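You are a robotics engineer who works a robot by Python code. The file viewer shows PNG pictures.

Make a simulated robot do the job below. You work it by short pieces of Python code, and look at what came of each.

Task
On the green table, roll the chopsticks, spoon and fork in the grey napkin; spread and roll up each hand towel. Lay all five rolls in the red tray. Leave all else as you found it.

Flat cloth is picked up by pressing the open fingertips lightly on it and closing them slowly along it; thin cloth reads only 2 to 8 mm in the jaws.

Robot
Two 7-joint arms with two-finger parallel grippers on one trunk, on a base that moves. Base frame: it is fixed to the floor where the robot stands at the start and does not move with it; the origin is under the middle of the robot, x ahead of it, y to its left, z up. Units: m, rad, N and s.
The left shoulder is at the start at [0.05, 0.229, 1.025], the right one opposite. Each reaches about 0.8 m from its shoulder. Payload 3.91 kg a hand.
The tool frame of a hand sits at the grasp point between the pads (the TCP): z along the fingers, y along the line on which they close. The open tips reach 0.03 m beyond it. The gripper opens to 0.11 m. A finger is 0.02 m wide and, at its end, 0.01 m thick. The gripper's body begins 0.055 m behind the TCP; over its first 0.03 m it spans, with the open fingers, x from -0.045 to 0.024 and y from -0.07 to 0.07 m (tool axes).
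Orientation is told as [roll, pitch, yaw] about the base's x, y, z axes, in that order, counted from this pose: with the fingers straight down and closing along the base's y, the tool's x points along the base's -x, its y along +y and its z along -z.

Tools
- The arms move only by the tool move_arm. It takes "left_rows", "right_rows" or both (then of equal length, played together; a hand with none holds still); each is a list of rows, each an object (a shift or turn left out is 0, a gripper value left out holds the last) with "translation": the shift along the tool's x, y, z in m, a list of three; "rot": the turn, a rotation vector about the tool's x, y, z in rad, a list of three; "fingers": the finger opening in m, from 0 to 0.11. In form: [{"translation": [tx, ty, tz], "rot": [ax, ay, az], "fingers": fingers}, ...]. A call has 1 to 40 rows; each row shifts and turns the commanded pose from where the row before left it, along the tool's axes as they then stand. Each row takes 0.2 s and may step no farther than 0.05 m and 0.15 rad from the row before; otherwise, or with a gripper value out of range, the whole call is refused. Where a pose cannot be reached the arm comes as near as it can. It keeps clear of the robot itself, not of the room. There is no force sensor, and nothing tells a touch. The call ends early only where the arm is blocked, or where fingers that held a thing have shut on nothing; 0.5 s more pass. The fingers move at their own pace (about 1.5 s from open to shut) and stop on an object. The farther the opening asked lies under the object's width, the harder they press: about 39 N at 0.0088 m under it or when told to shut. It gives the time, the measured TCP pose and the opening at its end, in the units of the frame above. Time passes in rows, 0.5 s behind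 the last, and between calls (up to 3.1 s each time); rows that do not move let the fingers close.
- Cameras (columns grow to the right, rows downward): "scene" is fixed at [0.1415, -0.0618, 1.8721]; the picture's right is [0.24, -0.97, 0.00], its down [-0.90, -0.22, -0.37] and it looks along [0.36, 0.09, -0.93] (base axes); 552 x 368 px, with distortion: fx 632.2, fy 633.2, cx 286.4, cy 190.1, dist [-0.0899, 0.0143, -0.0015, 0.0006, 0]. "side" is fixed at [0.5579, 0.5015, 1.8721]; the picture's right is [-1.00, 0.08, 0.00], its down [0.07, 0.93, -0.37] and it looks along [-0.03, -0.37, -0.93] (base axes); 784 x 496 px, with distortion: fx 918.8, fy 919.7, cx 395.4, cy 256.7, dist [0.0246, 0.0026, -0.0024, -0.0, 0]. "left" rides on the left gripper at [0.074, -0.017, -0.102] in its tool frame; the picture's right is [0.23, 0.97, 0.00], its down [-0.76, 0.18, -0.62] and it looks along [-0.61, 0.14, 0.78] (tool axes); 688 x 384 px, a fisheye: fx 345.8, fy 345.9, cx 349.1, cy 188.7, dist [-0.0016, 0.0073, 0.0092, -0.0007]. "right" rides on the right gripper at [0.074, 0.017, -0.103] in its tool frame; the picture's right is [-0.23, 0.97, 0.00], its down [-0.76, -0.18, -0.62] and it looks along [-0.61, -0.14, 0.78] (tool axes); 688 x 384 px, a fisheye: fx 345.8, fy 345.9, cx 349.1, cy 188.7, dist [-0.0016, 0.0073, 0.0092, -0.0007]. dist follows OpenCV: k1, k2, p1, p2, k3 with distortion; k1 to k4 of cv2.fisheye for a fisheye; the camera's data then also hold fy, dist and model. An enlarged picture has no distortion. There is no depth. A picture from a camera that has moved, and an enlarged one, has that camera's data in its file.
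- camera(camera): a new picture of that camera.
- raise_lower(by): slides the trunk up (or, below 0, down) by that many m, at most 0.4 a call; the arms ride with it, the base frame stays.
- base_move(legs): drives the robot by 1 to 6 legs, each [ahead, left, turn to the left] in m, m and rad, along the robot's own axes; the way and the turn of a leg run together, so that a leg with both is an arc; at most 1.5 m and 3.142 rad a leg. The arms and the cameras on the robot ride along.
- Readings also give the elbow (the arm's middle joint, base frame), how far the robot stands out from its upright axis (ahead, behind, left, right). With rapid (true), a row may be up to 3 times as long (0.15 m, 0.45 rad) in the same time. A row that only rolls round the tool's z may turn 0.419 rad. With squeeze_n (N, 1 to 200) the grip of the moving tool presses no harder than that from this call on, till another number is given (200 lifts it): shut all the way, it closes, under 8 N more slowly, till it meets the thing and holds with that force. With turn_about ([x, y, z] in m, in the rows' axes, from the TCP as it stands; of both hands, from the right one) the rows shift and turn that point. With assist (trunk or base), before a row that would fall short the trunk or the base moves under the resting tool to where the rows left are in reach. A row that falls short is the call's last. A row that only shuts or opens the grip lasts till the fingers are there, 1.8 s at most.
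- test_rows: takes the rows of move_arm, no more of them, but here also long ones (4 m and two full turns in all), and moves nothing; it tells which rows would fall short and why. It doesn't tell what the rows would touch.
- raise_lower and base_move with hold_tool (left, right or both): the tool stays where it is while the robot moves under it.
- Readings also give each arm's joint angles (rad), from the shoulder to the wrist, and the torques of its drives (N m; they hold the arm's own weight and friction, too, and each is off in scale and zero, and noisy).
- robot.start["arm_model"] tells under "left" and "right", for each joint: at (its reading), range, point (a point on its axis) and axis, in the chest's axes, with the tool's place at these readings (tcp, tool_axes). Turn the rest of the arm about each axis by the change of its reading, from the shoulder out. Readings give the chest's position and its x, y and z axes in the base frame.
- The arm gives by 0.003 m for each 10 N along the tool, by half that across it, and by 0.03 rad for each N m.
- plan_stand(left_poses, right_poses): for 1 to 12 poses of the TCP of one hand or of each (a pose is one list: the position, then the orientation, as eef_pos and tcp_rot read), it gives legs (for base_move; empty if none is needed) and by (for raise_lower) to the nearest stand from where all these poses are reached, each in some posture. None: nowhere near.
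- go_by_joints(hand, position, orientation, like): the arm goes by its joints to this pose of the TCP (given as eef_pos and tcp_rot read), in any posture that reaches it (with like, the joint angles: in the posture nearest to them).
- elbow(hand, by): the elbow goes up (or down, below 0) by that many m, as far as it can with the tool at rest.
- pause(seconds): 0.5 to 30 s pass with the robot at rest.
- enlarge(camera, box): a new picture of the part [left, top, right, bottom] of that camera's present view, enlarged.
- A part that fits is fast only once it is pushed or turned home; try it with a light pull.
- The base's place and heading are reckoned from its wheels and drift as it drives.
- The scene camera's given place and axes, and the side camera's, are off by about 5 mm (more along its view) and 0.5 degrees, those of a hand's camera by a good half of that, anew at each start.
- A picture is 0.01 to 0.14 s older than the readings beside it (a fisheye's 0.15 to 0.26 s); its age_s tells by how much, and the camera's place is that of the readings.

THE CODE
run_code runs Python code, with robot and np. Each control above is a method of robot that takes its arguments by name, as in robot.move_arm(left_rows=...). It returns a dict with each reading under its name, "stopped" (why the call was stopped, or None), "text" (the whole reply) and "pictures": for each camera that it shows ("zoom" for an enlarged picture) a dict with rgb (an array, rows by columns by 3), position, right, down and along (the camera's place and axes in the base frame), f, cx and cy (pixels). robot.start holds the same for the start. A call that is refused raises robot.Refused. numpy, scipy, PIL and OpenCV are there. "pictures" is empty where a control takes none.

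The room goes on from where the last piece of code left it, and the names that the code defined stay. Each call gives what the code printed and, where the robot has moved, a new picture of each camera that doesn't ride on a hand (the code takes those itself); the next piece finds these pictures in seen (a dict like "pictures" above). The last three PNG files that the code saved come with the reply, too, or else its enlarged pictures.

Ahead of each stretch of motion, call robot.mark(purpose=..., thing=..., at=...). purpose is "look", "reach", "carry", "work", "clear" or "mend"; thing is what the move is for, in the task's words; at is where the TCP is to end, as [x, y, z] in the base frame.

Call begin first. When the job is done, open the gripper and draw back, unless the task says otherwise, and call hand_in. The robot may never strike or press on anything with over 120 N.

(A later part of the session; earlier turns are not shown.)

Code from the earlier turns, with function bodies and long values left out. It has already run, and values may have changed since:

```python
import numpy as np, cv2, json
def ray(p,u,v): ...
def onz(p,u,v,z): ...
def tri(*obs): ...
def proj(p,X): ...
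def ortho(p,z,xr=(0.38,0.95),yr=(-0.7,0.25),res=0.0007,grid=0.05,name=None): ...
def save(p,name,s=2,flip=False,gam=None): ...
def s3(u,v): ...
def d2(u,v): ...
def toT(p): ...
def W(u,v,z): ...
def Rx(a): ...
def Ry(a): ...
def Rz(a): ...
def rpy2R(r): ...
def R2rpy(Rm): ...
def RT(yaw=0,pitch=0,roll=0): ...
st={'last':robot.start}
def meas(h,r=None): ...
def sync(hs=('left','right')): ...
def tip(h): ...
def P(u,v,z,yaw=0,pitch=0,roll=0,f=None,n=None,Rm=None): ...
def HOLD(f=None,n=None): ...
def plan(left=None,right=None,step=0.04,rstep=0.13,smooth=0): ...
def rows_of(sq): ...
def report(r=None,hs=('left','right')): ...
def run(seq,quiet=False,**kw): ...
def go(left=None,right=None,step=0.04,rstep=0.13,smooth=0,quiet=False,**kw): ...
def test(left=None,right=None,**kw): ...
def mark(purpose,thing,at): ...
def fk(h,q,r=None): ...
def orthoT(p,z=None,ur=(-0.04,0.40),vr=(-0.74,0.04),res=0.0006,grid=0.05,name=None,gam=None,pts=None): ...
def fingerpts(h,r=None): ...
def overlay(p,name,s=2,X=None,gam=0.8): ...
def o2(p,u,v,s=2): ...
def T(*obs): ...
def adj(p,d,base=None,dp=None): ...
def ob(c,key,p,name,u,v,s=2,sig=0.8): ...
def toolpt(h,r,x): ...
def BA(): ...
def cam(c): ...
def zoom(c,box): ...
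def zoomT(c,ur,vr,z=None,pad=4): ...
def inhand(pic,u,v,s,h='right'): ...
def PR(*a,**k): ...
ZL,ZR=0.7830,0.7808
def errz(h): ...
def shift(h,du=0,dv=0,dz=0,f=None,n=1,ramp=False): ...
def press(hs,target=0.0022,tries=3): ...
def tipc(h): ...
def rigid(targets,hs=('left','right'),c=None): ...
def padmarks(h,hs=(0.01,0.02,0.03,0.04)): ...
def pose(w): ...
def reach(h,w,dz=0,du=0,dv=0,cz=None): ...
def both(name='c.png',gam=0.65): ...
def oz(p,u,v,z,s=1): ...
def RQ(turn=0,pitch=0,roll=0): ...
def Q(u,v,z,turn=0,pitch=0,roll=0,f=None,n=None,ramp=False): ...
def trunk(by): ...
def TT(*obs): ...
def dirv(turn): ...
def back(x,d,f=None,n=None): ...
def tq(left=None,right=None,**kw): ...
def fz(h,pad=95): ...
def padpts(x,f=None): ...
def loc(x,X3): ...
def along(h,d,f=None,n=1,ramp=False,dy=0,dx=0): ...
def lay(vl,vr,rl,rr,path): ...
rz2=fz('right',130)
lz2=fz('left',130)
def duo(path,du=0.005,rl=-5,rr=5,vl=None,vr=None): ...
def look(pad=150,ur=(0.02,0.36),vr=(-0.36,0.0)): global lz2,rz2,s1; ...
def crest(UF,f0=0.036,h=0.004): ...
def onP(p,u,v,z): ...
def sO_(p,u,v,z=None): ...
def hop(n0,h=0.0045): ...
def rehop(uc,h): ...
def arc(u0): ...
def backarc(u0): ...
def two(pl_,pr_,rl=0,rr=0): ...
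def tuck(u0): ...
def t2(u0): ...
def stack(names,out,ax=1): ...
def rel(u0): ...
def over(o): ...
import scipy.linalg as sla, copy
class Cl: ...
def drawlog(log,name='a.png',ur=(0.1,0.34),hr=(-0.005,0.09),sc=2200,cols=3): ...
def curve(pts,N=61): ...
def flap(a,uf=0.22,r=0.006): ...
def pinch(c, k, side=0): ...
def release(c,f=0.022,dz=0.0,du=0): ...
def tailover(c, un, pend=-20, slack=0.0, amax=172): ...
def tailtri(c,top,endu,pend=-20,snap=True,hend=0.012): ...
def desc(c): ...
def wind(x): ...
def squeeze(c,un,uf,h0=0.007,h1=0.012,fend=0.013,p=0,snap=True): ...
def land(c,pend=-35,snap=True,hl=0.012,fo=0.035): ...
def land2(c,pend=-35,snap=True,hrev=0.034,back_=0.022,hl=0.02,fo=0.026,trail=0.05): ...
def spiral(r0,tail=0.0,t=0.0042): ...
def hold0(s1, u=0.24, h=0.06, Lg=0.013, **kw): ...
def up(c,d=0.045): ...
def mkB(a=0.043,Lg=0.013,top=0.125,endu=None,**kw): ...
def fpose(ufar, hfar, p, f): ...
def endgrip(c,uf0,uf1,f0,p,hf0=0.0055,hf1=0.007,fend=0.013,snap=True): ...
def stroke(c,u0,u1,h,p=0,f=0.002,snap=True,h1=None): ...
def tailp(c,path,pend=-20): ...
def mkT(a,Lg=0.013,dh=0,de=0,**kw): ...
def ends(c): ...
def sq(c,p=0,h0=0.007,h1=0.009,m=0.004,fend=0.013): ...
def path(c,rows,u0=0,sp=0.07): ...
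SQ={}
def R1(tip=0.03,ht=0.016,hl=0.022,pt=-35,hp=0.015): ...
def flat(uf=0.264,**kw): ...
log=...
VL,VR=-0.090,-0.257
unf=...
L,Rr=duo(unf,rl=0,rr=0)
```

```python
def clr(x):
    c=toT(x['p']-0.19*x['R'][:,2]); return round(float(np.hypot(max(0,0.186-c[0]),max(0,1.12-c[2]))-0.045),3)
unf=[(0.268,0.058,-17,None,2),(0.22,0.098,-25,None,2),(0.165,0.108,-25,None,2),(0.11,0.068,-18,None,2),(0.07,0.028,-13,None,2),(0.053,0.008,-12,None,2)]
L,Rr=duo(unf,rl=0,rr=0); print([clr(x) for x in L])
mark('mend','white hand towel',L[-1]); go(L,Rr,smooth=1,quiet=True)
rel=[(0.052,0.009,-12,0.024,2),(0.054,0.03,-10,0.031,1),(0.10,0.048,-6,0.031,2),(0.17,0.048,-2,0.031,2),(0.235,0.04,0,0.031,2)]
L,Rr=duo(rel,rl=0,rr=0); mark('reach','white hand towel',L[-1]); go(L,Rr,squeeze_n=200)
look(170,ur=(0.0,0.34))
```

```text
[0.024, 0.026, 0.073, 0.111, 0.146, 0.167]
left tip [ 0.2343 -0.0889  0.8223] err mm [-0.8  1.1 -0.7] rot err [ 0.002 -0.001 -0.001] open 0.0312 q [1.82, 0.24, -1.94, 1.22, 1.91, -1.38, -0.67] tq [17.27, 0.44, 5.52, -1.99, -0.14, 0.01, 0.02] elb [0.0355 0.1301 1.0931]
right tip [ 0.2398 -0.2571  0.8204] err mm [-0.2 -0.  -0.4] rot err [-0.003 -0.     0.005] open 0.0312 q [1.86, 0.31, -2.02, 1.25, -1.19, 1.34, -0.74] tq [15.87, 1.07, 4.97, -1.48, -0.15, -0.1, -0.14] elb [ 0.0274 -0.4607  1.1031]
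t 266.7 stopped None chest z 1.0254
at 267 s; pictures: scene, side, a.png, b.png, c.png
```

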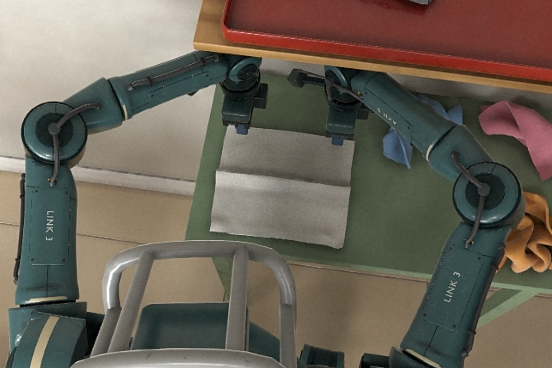

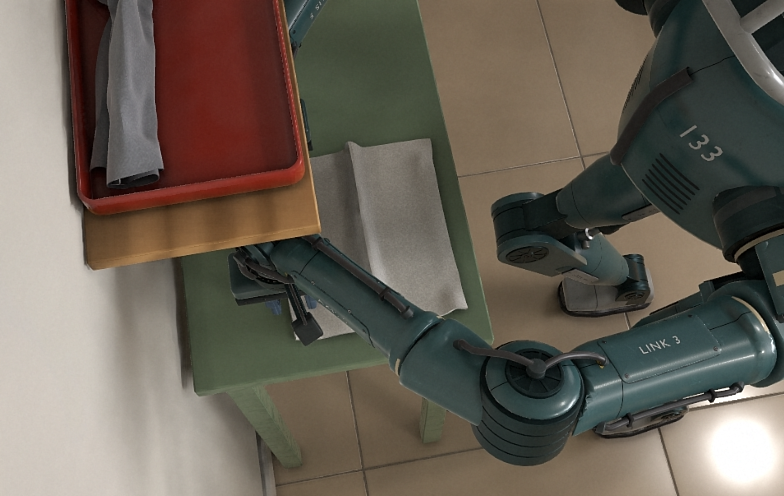

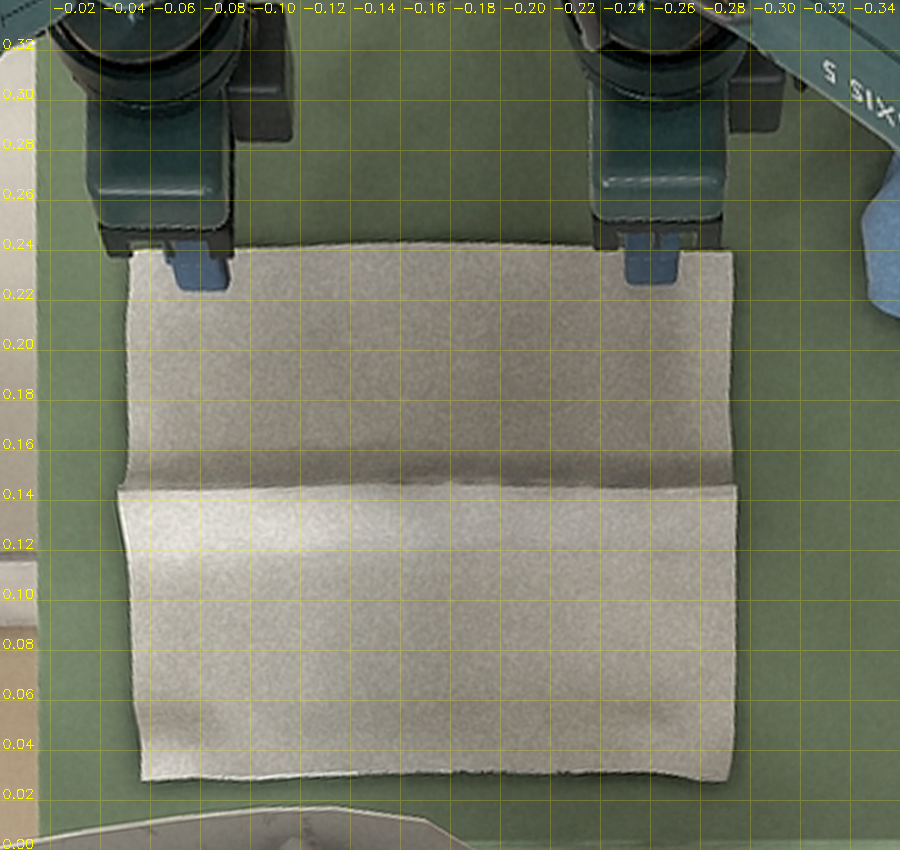

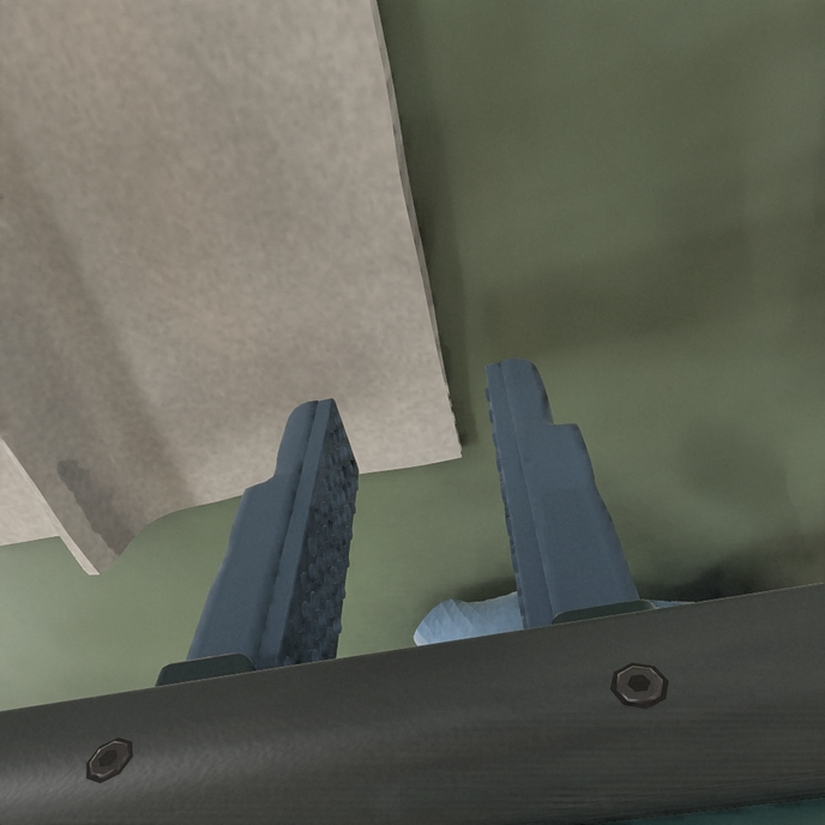

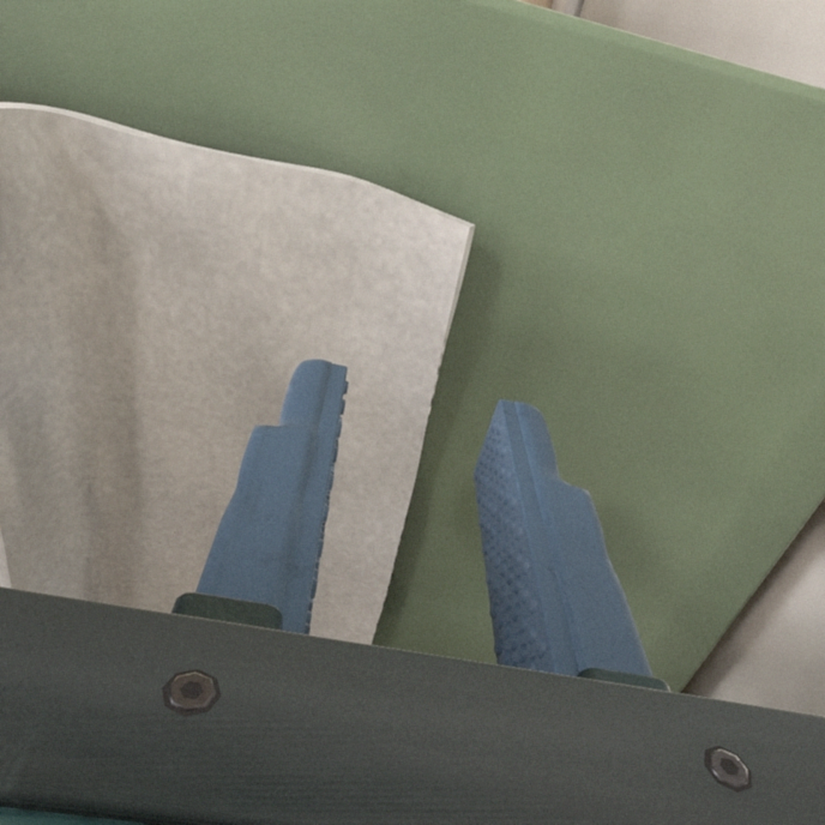

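```python
for z in (ZR+0.004,ZR+0.010):
    print('R',[oz(rz2,*p,z,1.2).tolist() for p in ((375,5),(410,210),(440,355),(460,455))])
for z in (ZL+0.004,ZL+0.010):
    print('L',[oz(lz2,*p,z,1.2).tolist() for p in ((472,226),(440,385),(410,510),(376,640))])
```

```text
R [[0.2482, -0.1861, 0.7848], [0.2461, -0.2241, 0.7848], [0.2455, -0.2605, 0.7848], [0.2447, -0.2922, 0.7848]]
R [[0.2485, -0.186, 0.7908], [0.2465, -0.2227, 0.7908], [0.2459, -0.2577, 0.7908], [0.2452, -0.2883, 0.7908]]
L [[0.2407, -0.0562, 0.787], [0.2437, -0.0969, 0.787], [0.2453, -0.1396, 0.787], [0.2466, -0.1994, 0.787]]
L [[0.2398, -0.0548, 0.793], [0.2427, -0.094, 0.793], [0.2443, -0.1352, 0.793], [0.2455, -0.1928, 0.793]]
at 267 s; pictures: none, as the robot has not moved
```

```python
def hempinch(ul,ur_,thing,f=0.031):
    L,Rr=two([(ul,0.014,0.1,f,1),(ul,0.0003,0.1,f,2)],[(ur_,0.014,0.4,f,1),(ur_,-0.0003,0.4,f,2)])
    mark('reach',thing,L[-1]); go(L,Rr,quiet=True,squeeze_n=200)
    r=go([HOLD(0.0,1)],[HOLD(0.0,1)],quiet=True,squeeze_n=22); r=st['last']; print('open',r['left_opening'],r['right_opening'],r['stopped'])
    return min(r['left_opening'],r['right_opening'])>0.002
ok=hempinch(0.2238,0.2267,'white hand towel')
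if ok:
    L,Rr=duo([(0.235,0.009,0,None,1),(0.270,0.010,0,None,3)],du=0.003,rl=0,rr=0); mark('work','white hand towel',L[-1]); go(L,Rr)
look(170,ur=(0.0,0.34))
```

```text
open 0.0 0.003 None
at 270 s; pictures: scene, side, a.png, b.png, c.png
```

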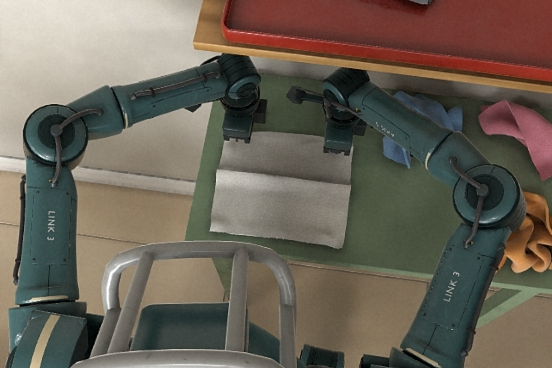

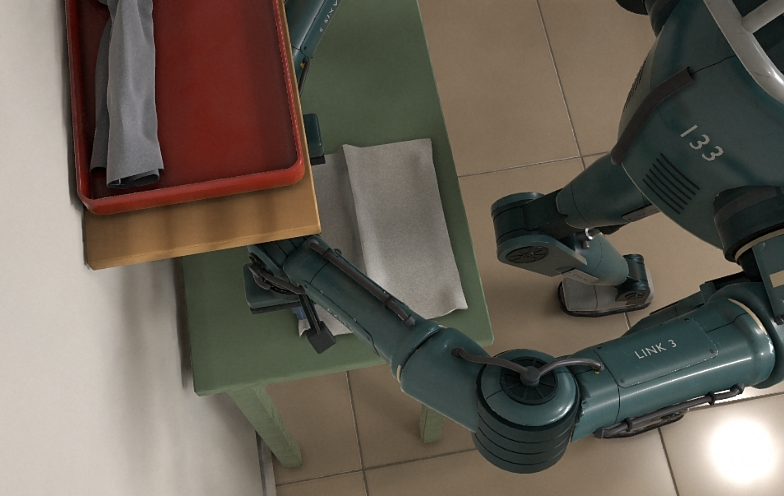

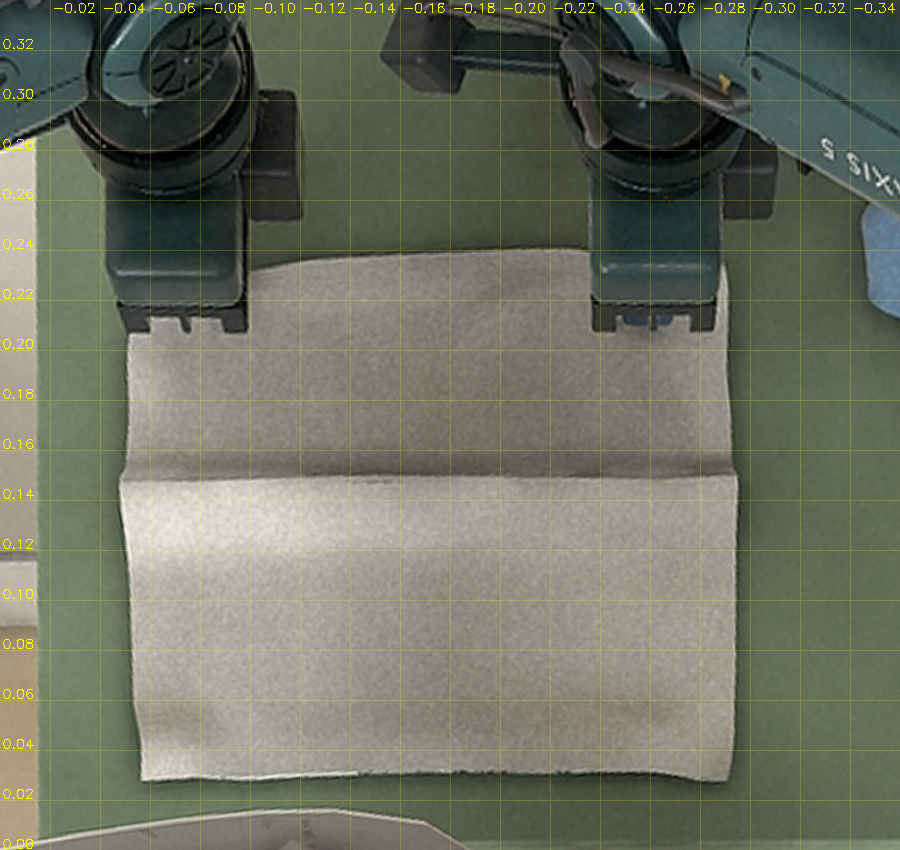

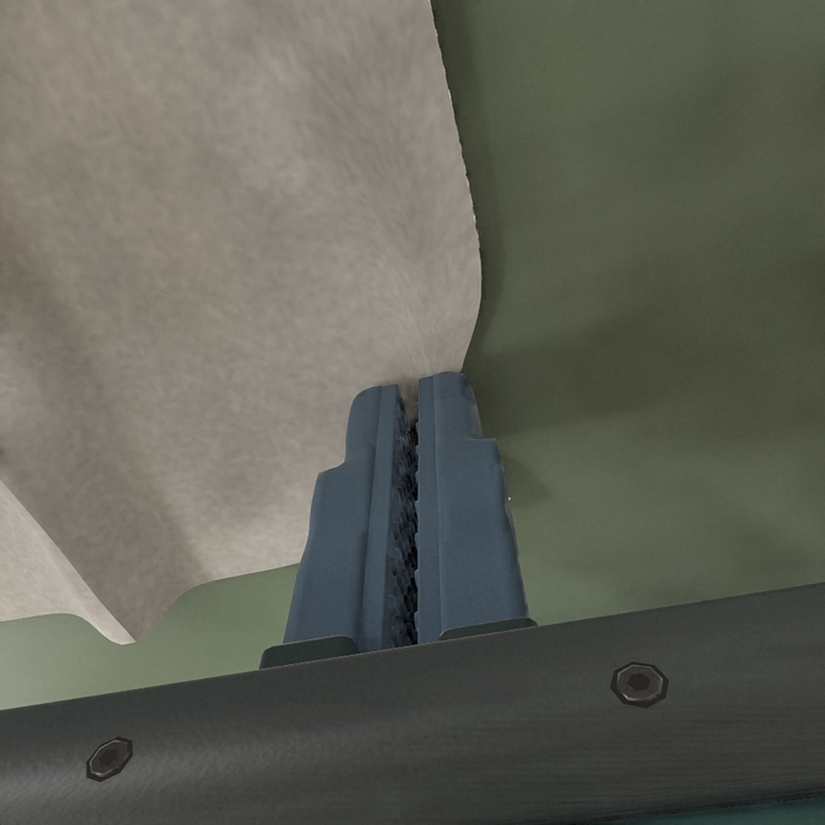

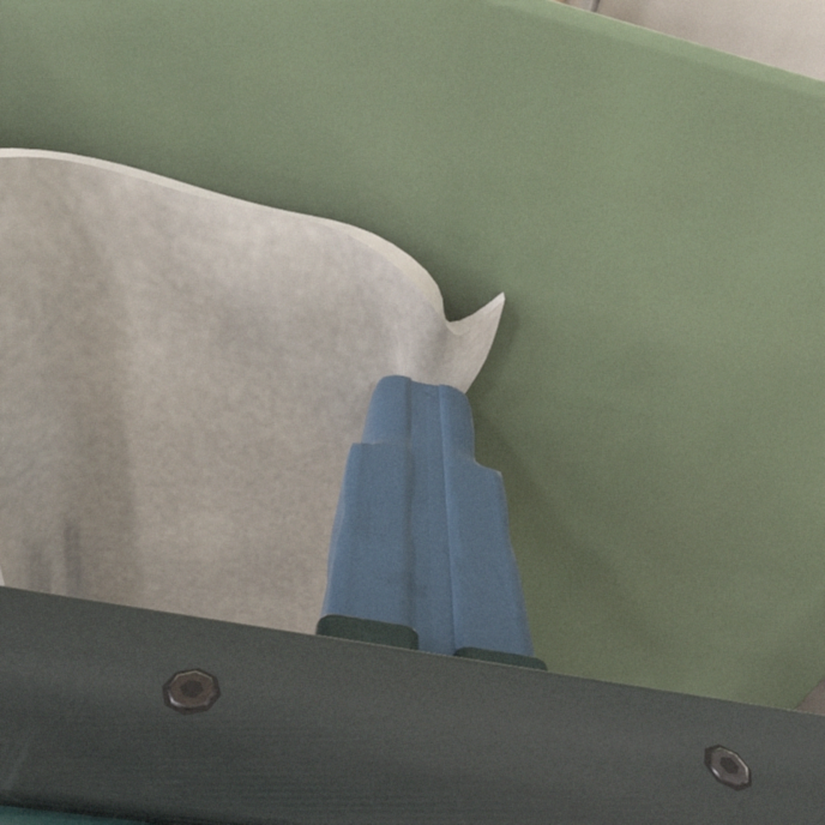

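```python
L=[Q(0.2245,VL,ZL+0.009,0,1,0,f=0.004,n=1),Q(0.231,VL,ZL+0.016,0,3,0,f=0.036,n=2)]
mark('mend','white hand towel',L[-1]); go(L,None,squeeze_n=200)
look(120,ur=(0.0,0.34))
```

```text
left tip [ 0.2309 -0.0889  0.7996] err mm [-0.2  1.2  0.6] rot err [-0.003 -0.004  0.003] open 0.0359 q [1.77, 0.22, -1.95, 1.17, 1.93, -1.38, -0.7] tq [17.43, 0.06, 5.45, -1.65, -0.04, -0.08, 0.01] elb [0.039  0.1262 1.0788]
t 271.1 stopped None chest z 1.0258
at 271 s; pictures: scene, side, a.png, b.png, c.png
```

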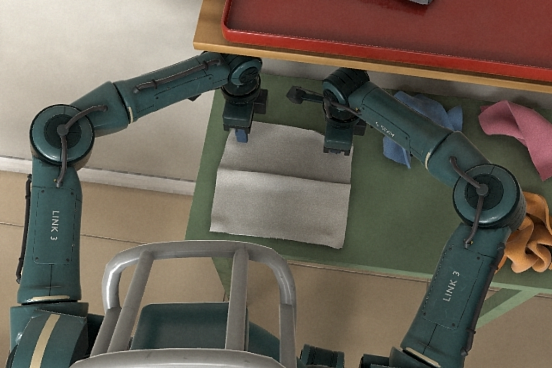

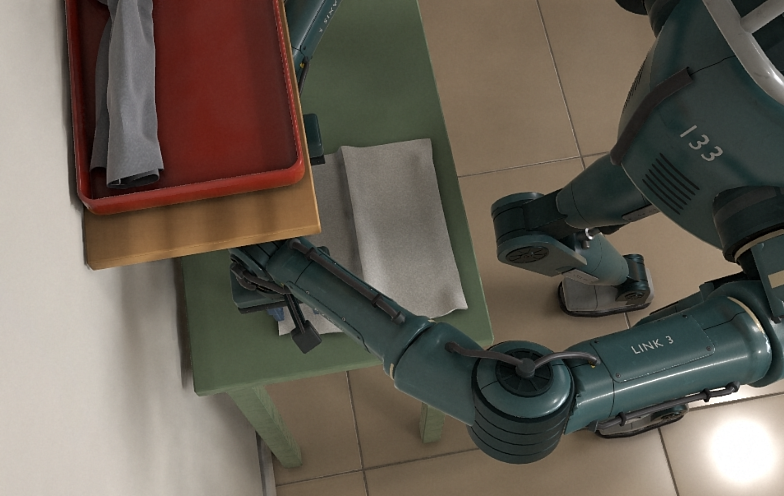

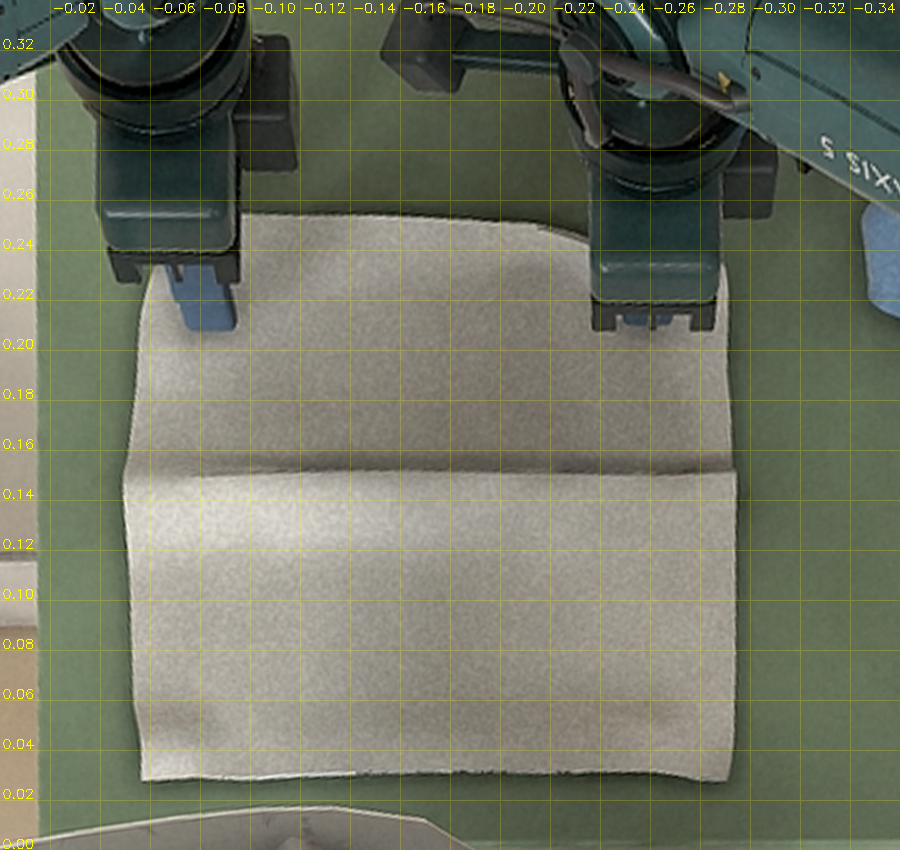

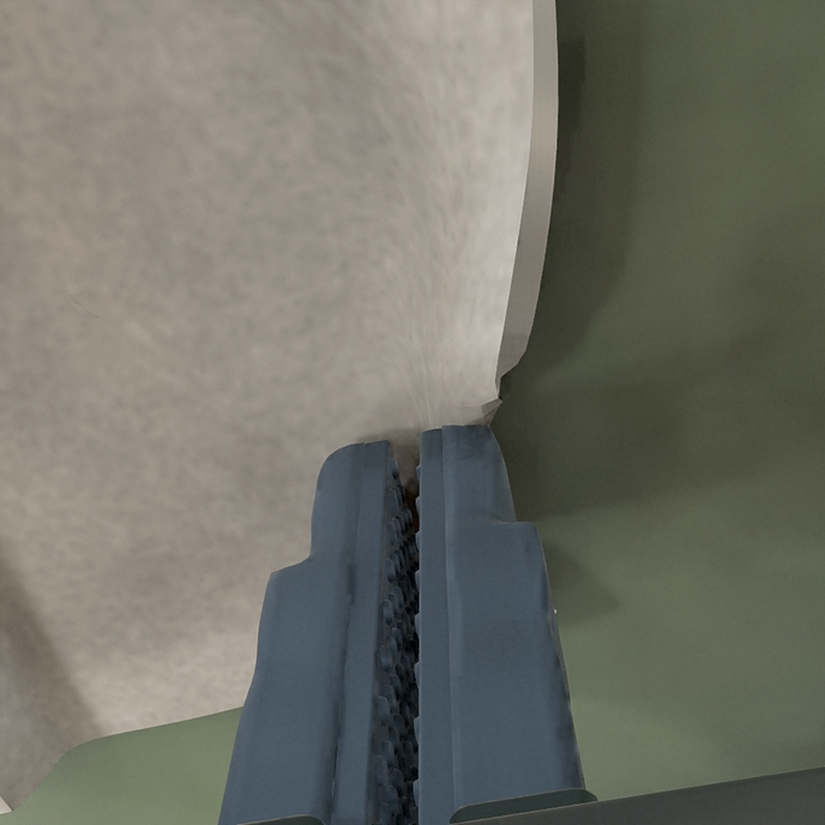

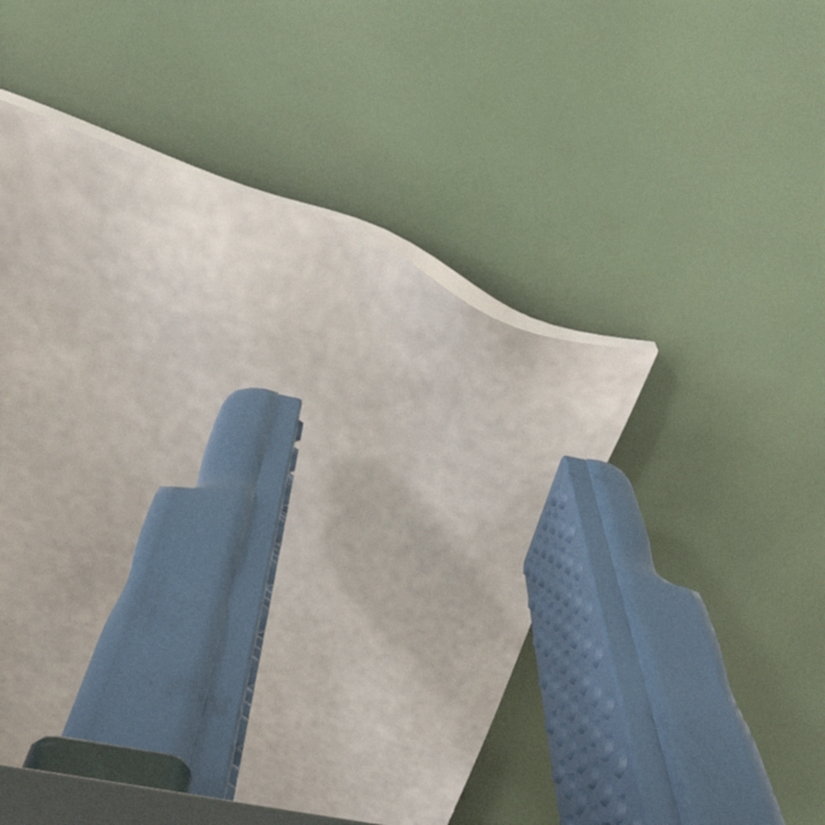

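```python
for z in (ZL+0.004,ZL+0.010): print([oz(lz2,*p,z,1.2).tolist() for p in ((657,348),(610,458),(530,625),(450,820))])
uh=oz(lz2,570,545,ZL+0.007,1.2)[0]; print(uh)
f=0.032; uc=uh+0.005-f/2
L=[Q(uc,VL,ZL+0.012,0,3,0,f=f,n=1),Q(uc,VL,ZL+0.0016,0,3,0,f=f,n=2)]
mark('mend','white hand towel',L[-1]); go(L,None,quiet=True,squeeze_n=200)
go([Q(uc-0.004,VL,ZL+0.0016,0,1,0,f=0.014,n=3,ramp=True)],None,quiet=True)
go([HOLD(0.0,1)],None,squeeze_n=22)
look(120,ur=(0.0,0.34))
```

```text
[[0.2605, -0.0657, 0.787], [0.26, -0.0841, 0.787], [0.2578, -0.1184, 0.787], [0.2569, -0.171, 0.787]]
[[0.2588, -0.0636, 0.793], [0.2583, -0.0812, 0.793], [0.2562, -0.1141, 0.793], [0.2553, -0.1645, 0.793]]
0.2584
left tip [ 0.2429 -0.0894  0.7862] err mm [-0.5  0.7  1.6] rot err [-0.005 -0.002  0.001] open 0.0034 q [1.75, 0.2, -1.98, 1.13, 1.92, -1.33, -0.72] tq [14.96, 1.26, 4.44, -2.22, -0.28, -0.05, -0.05] elb [0.0416 0.1195 1.074 ]
t 273.9 stopped None chest z 1.0256
at 274 s; pictures: scene, side, a.png, b.png, c.png
```

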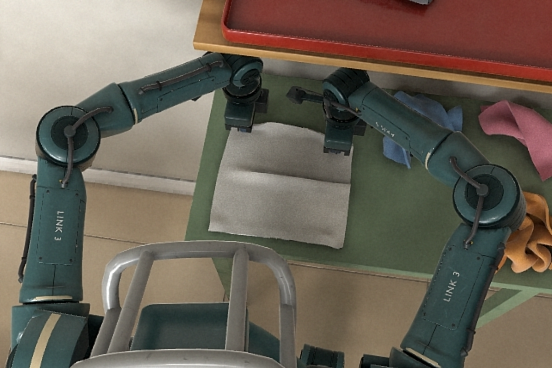

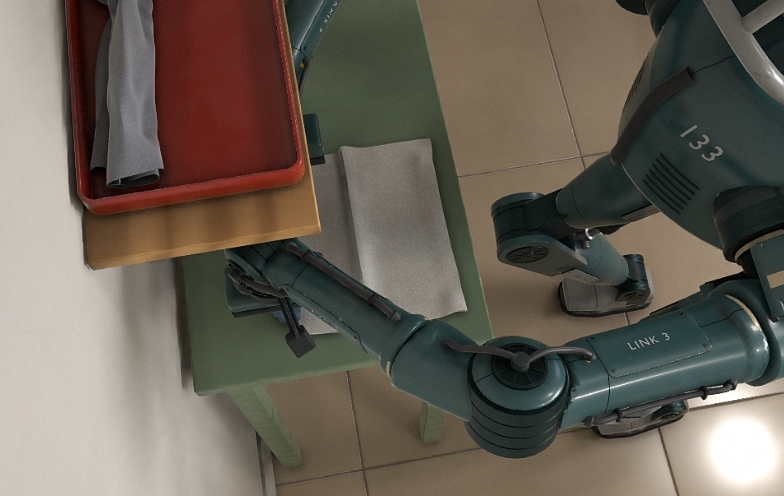

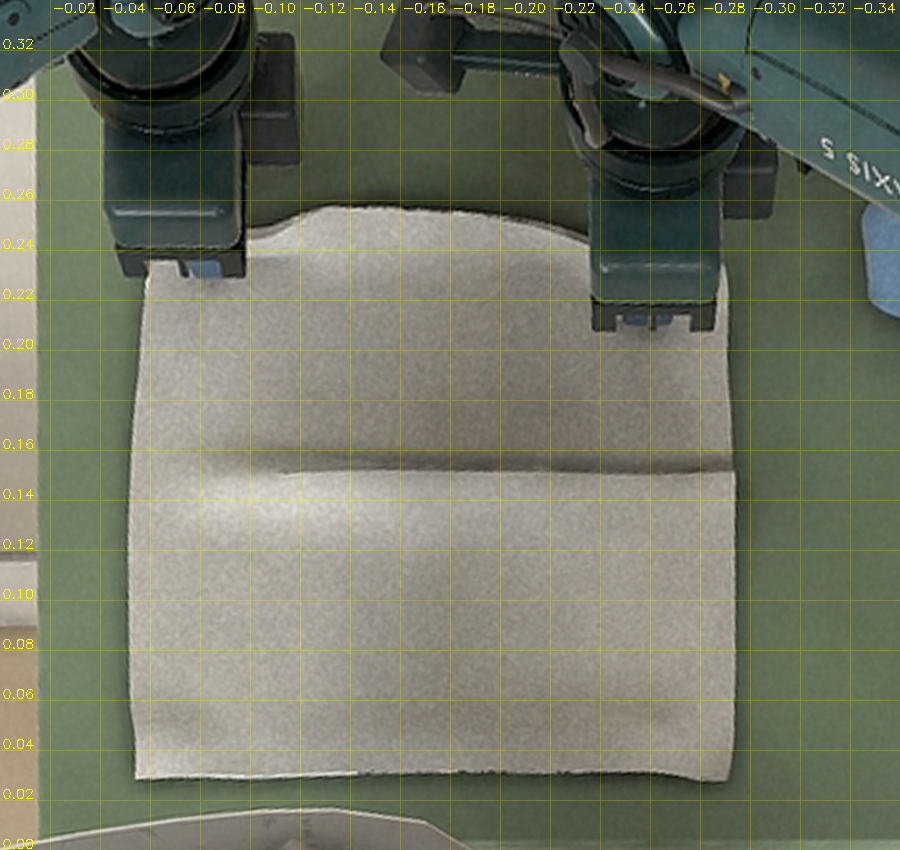

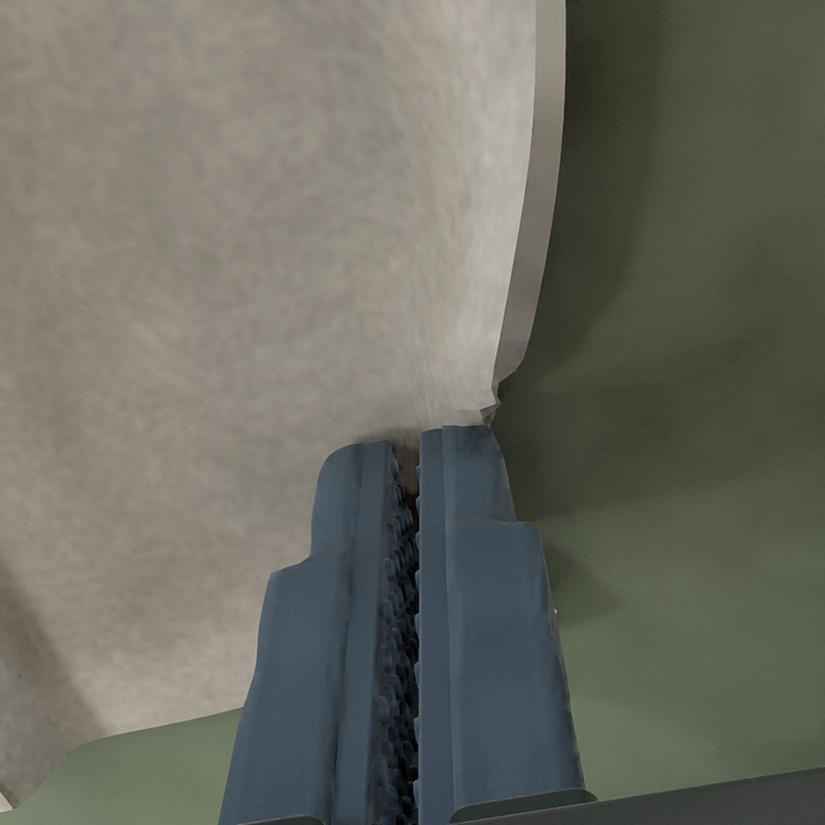

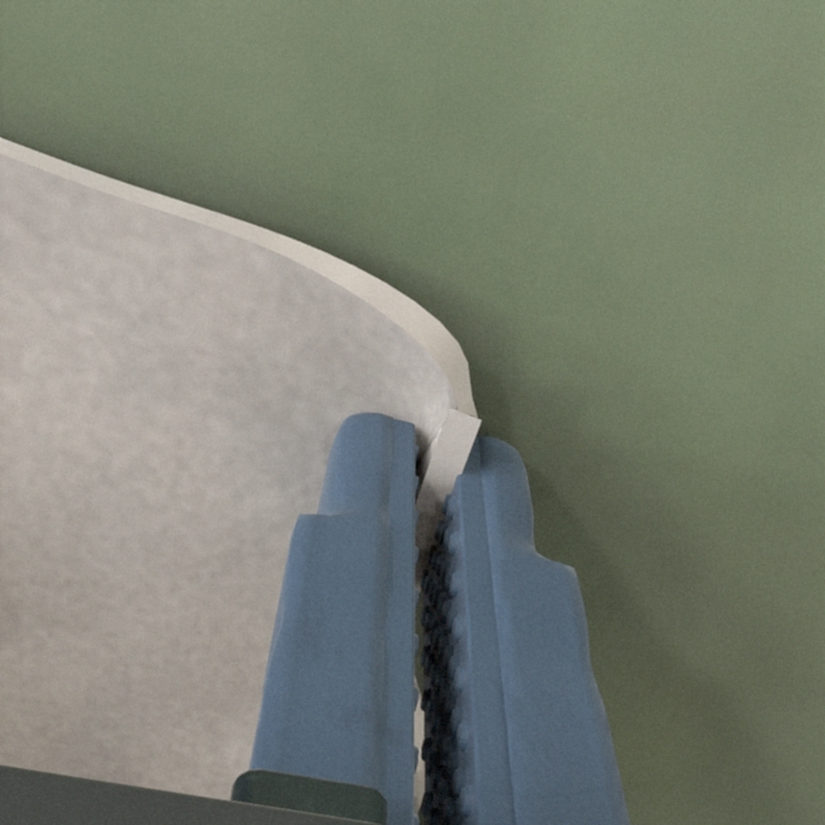

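```python
L,Rr=two([(0.246,0.008,0,None,1),(0.254,0.010,0,None,2)],[(0.234,0.008,0,None,1),(0.258,0.010,0,None,2)])
mark('work','white hand towel',L[-1]); go(L,Rr)
look(150,ur=(0.0,0.34))
```

```text
left tip [ 0.2537 -0.0896  0.793 ] err mm [-0.3  0.5 -0. ] rot err [-0.003 -0.     0.001] open 0.0036 q [1.76, 0.18, -1.97, 1.09, 1.91, -1.34, -0.74] tq [17.3, 0.37, 5.07, -1.81, -0.15, 0.01, 0.04] elb [0.0422 0.1156 1.075 ]
right tip [ 0.258  -0.2571  0.7913] err mm [-0.1  0.1  0.5] rot err [-0.005 -0.004 -0.   ] open 0.0029 q [1.8, 0.26, -2.05, 1.14, -1.19, 1.3, -0.8] tq [16.6, 1.19, 4.94, -1.68, -0.19, -0.05, -0.21] elb [ 0.0358 -0.4455  1.085 ]
t 274.9 stopped None chest z 1.0255
at 275 s; pictures: scene, side, a.png, b.png, c.png
```

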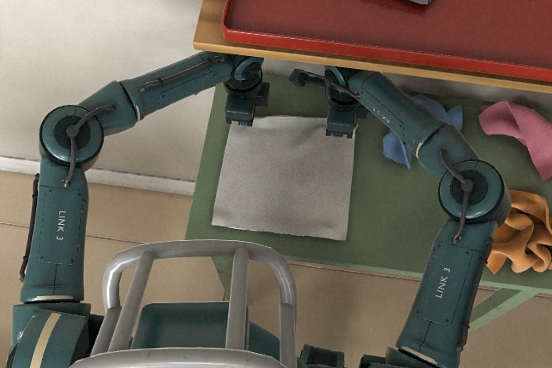

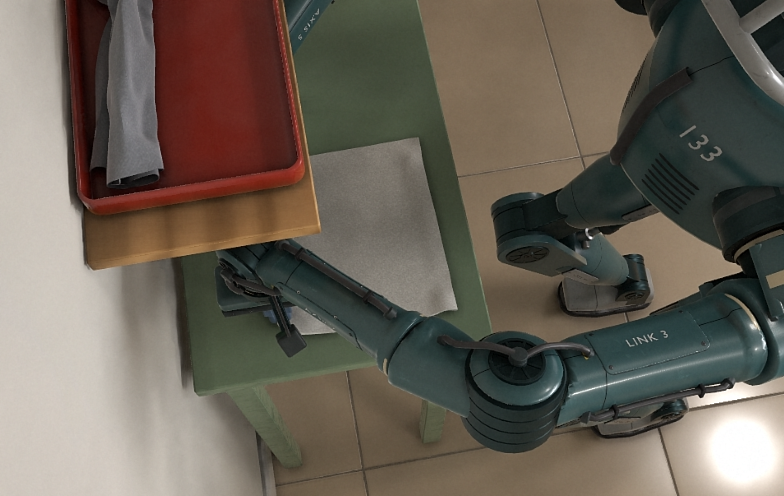

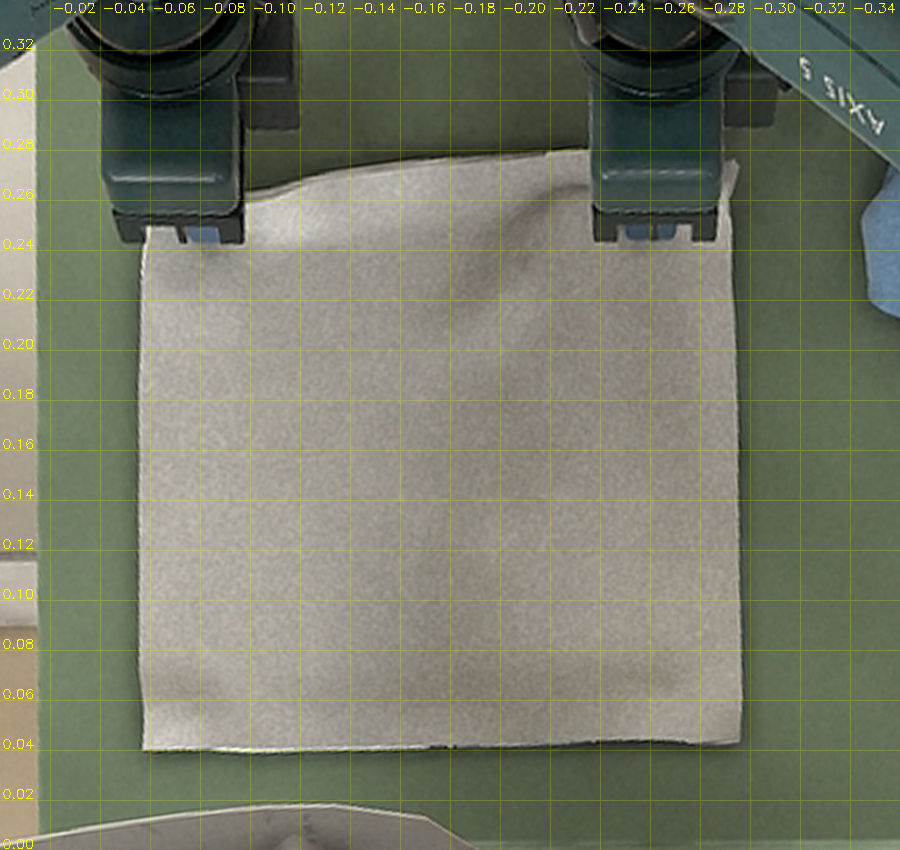

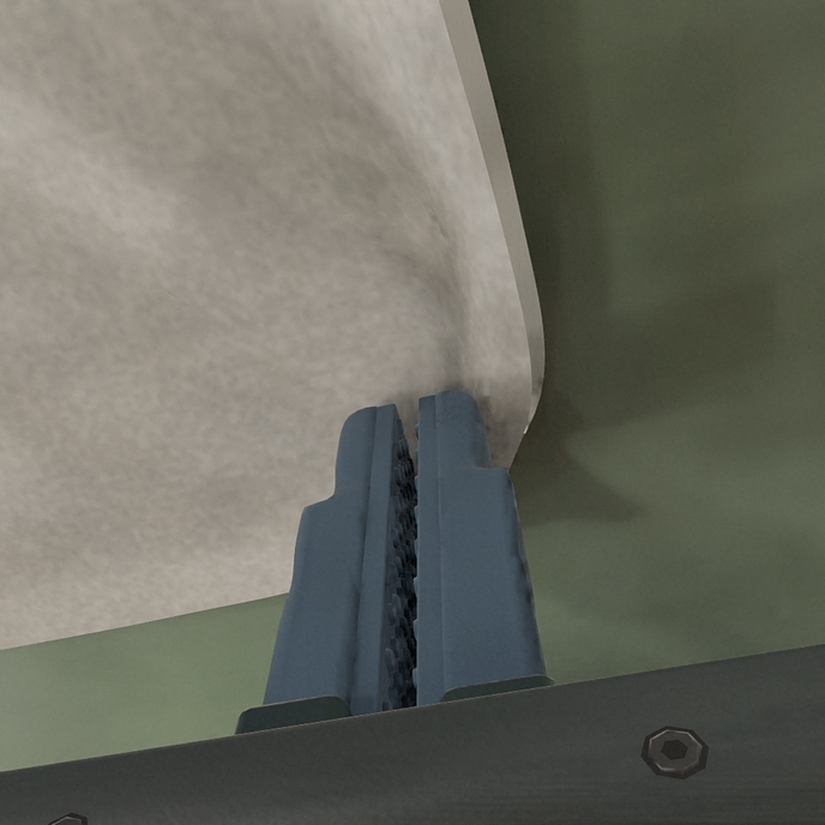

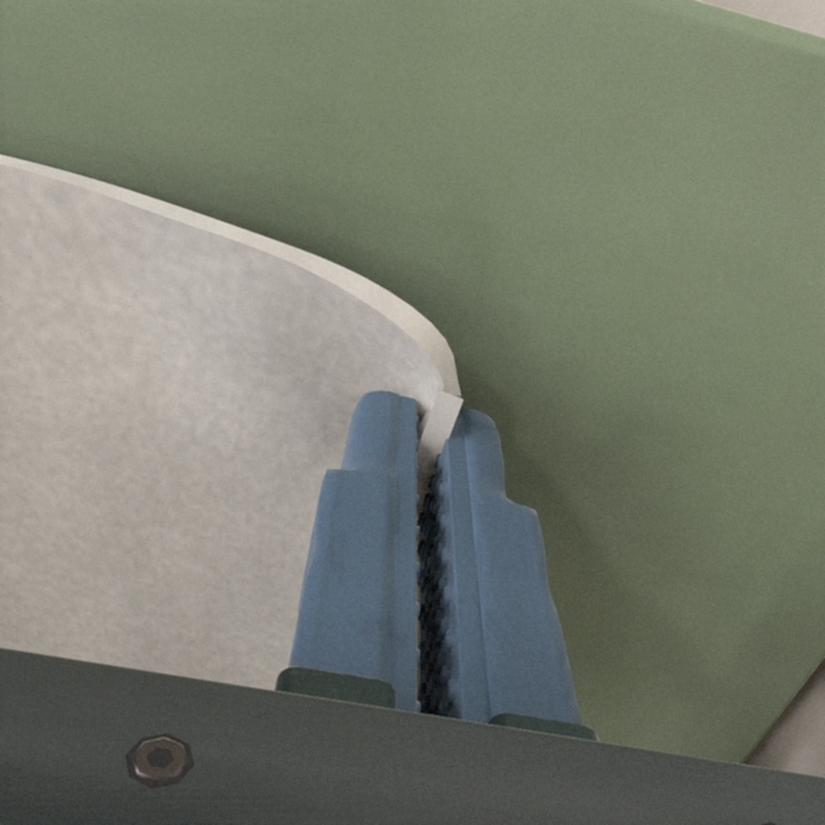

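```python
Rr=[Q(0.260,VR,ZR+0.012,0,1,0,f=0.014,n=1),Q(0.270,VR,ZR+0.024,0,3,0,f=0.032,n=1),Q(0.277,VR-0.003,ZR+0.022,0,3,0,f=0.032,n=1)]
mark('mend','white hand towel',Rr[-1]); go(None,Rr,squeeze_n=200)
look(130,ur=(0.0,0.34))
```

```text
right tip [ 0.2767 -0.26    0.8031] err mm [-0.3  0.1  0.3] rot err [-0.004  0.     0.001] open 0.0317 q [1.76, 0.19, -2.02, 0.92, -1.14, 1.41, -0.93] tq [16.67, 0.97, 4.58, -1.69, -0.03, 0.05, -0.24] elb [ 0.0411 -0.4227  1.0751]
t 275.8 stopped None chest z 1.0255
at 276 s; pictures: scene, side, a.png, b.png, c.png
```

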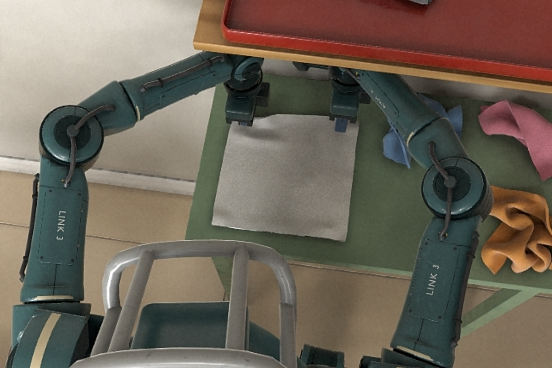

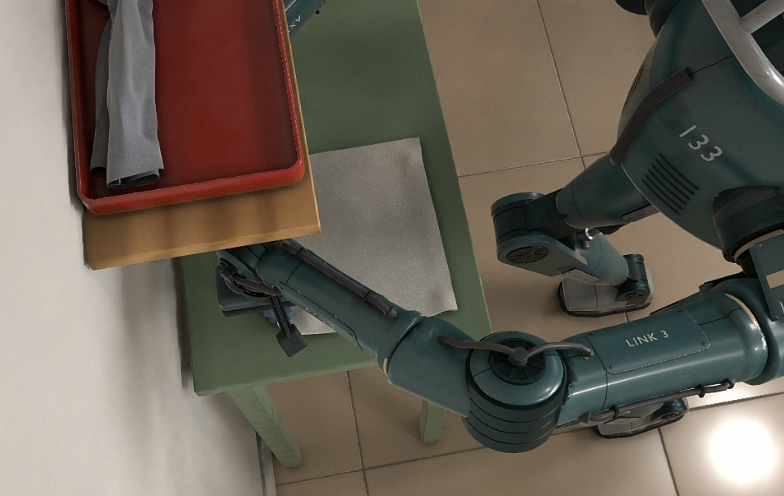

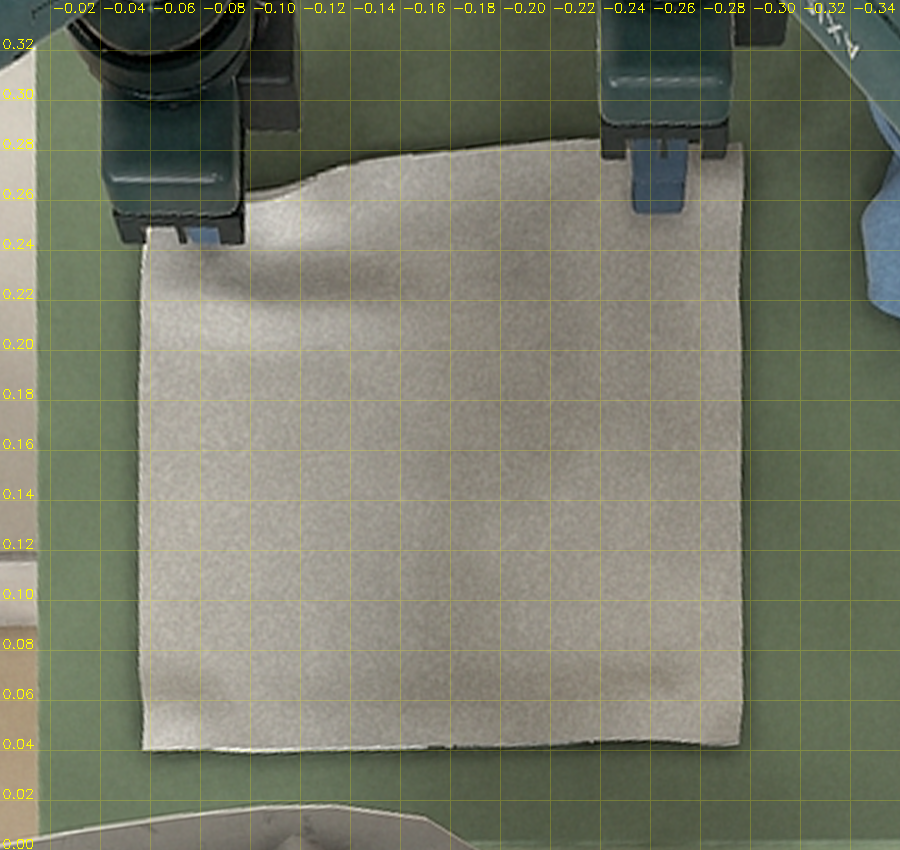

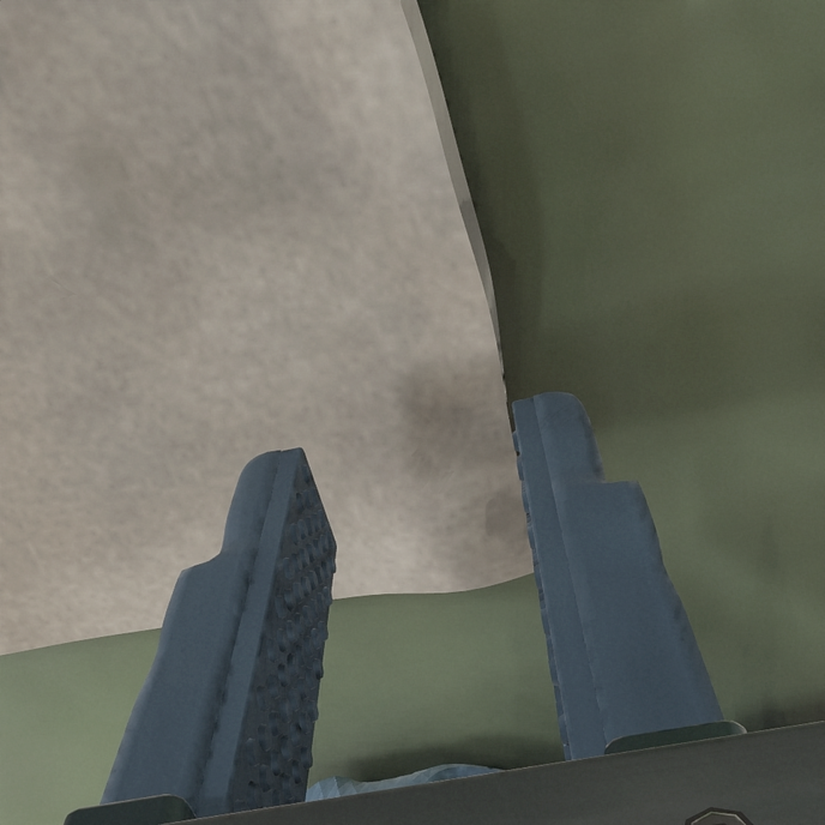

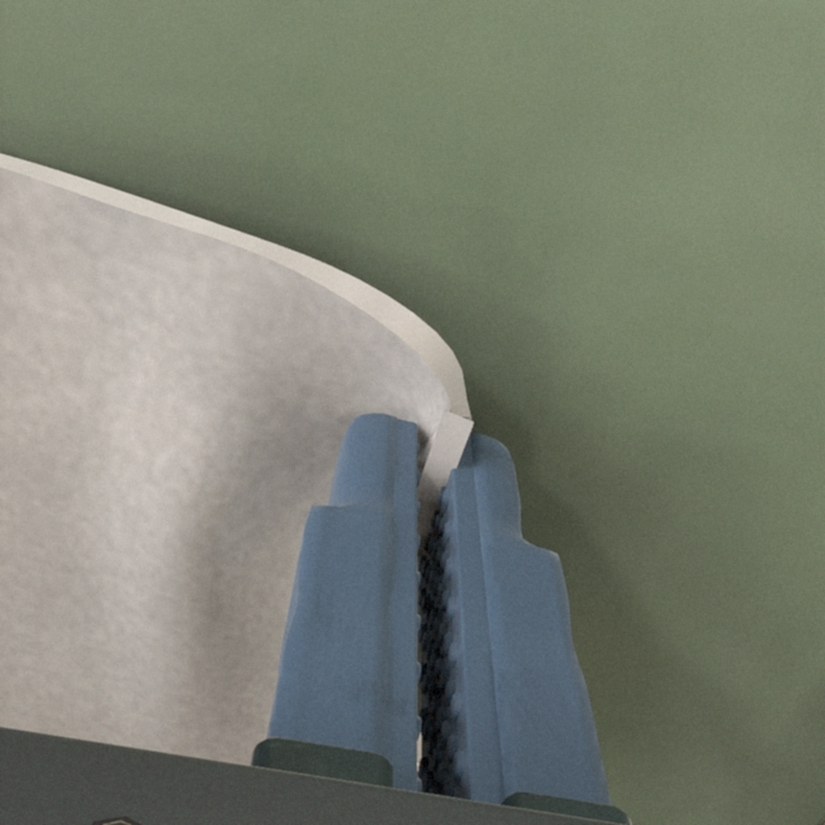

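```python
print([oz(rz2,*p,ZR+0.005,1.2).tolist() for p in ((440,140),(490,320),(510,420),(525,550))])
uh=oz(rz2,510,420,ZR+0.005,1.2)[0]; VR=-0.260
f=0.032; uc=uh+0.004-f/2
Rr=[Q(uc,VR,ZR+0.010,0,4.5,0,f=f,n=1),Q(uc,VR,ZR+0.0012,0,4.5,0,f=f,n=2)]
mark('mend','white hand towel',Rr[-1]); go(None,Rr,quiet=True,squeeze_n=200)
go(None,[Q(uc-0.007,VR,ZR+0.0008,0,4,0,f=0.014,n=3,ramp=True)],quiet=True)
go(None,[Q(uc-0.010,VR,ZR+0.0012,0,2,0,f=0.0,n=1)],squeeze_n=22)
look(130,ur=(0.0,0.34))
```

```text
[[0.2896, -0.217, 0.7858], [0.2918, -0.2449, 0.7858], [0.2919, -0.2632, 0.7858], [0.29, -0.2911, 0.7858]]
right tip [ 0.2698 -0.2606  0.7836] err mm [-0.1 -0.6  1.6] rot err [-0.  0. -0.] open 0.0027 q [1.74, 0.22, -2.03, 1.0, -1.17, 1.35, -0.88] tq [14.34, 0.24, 3.72, -1.58, -0.11, -0.04, -0.26] elb [ 0.0412 -0.4329  1.0701]
t 278.6 stopped None chest z 1.0255
at 279 s; pictures: scene, side, a.png, b.png, c.png
```

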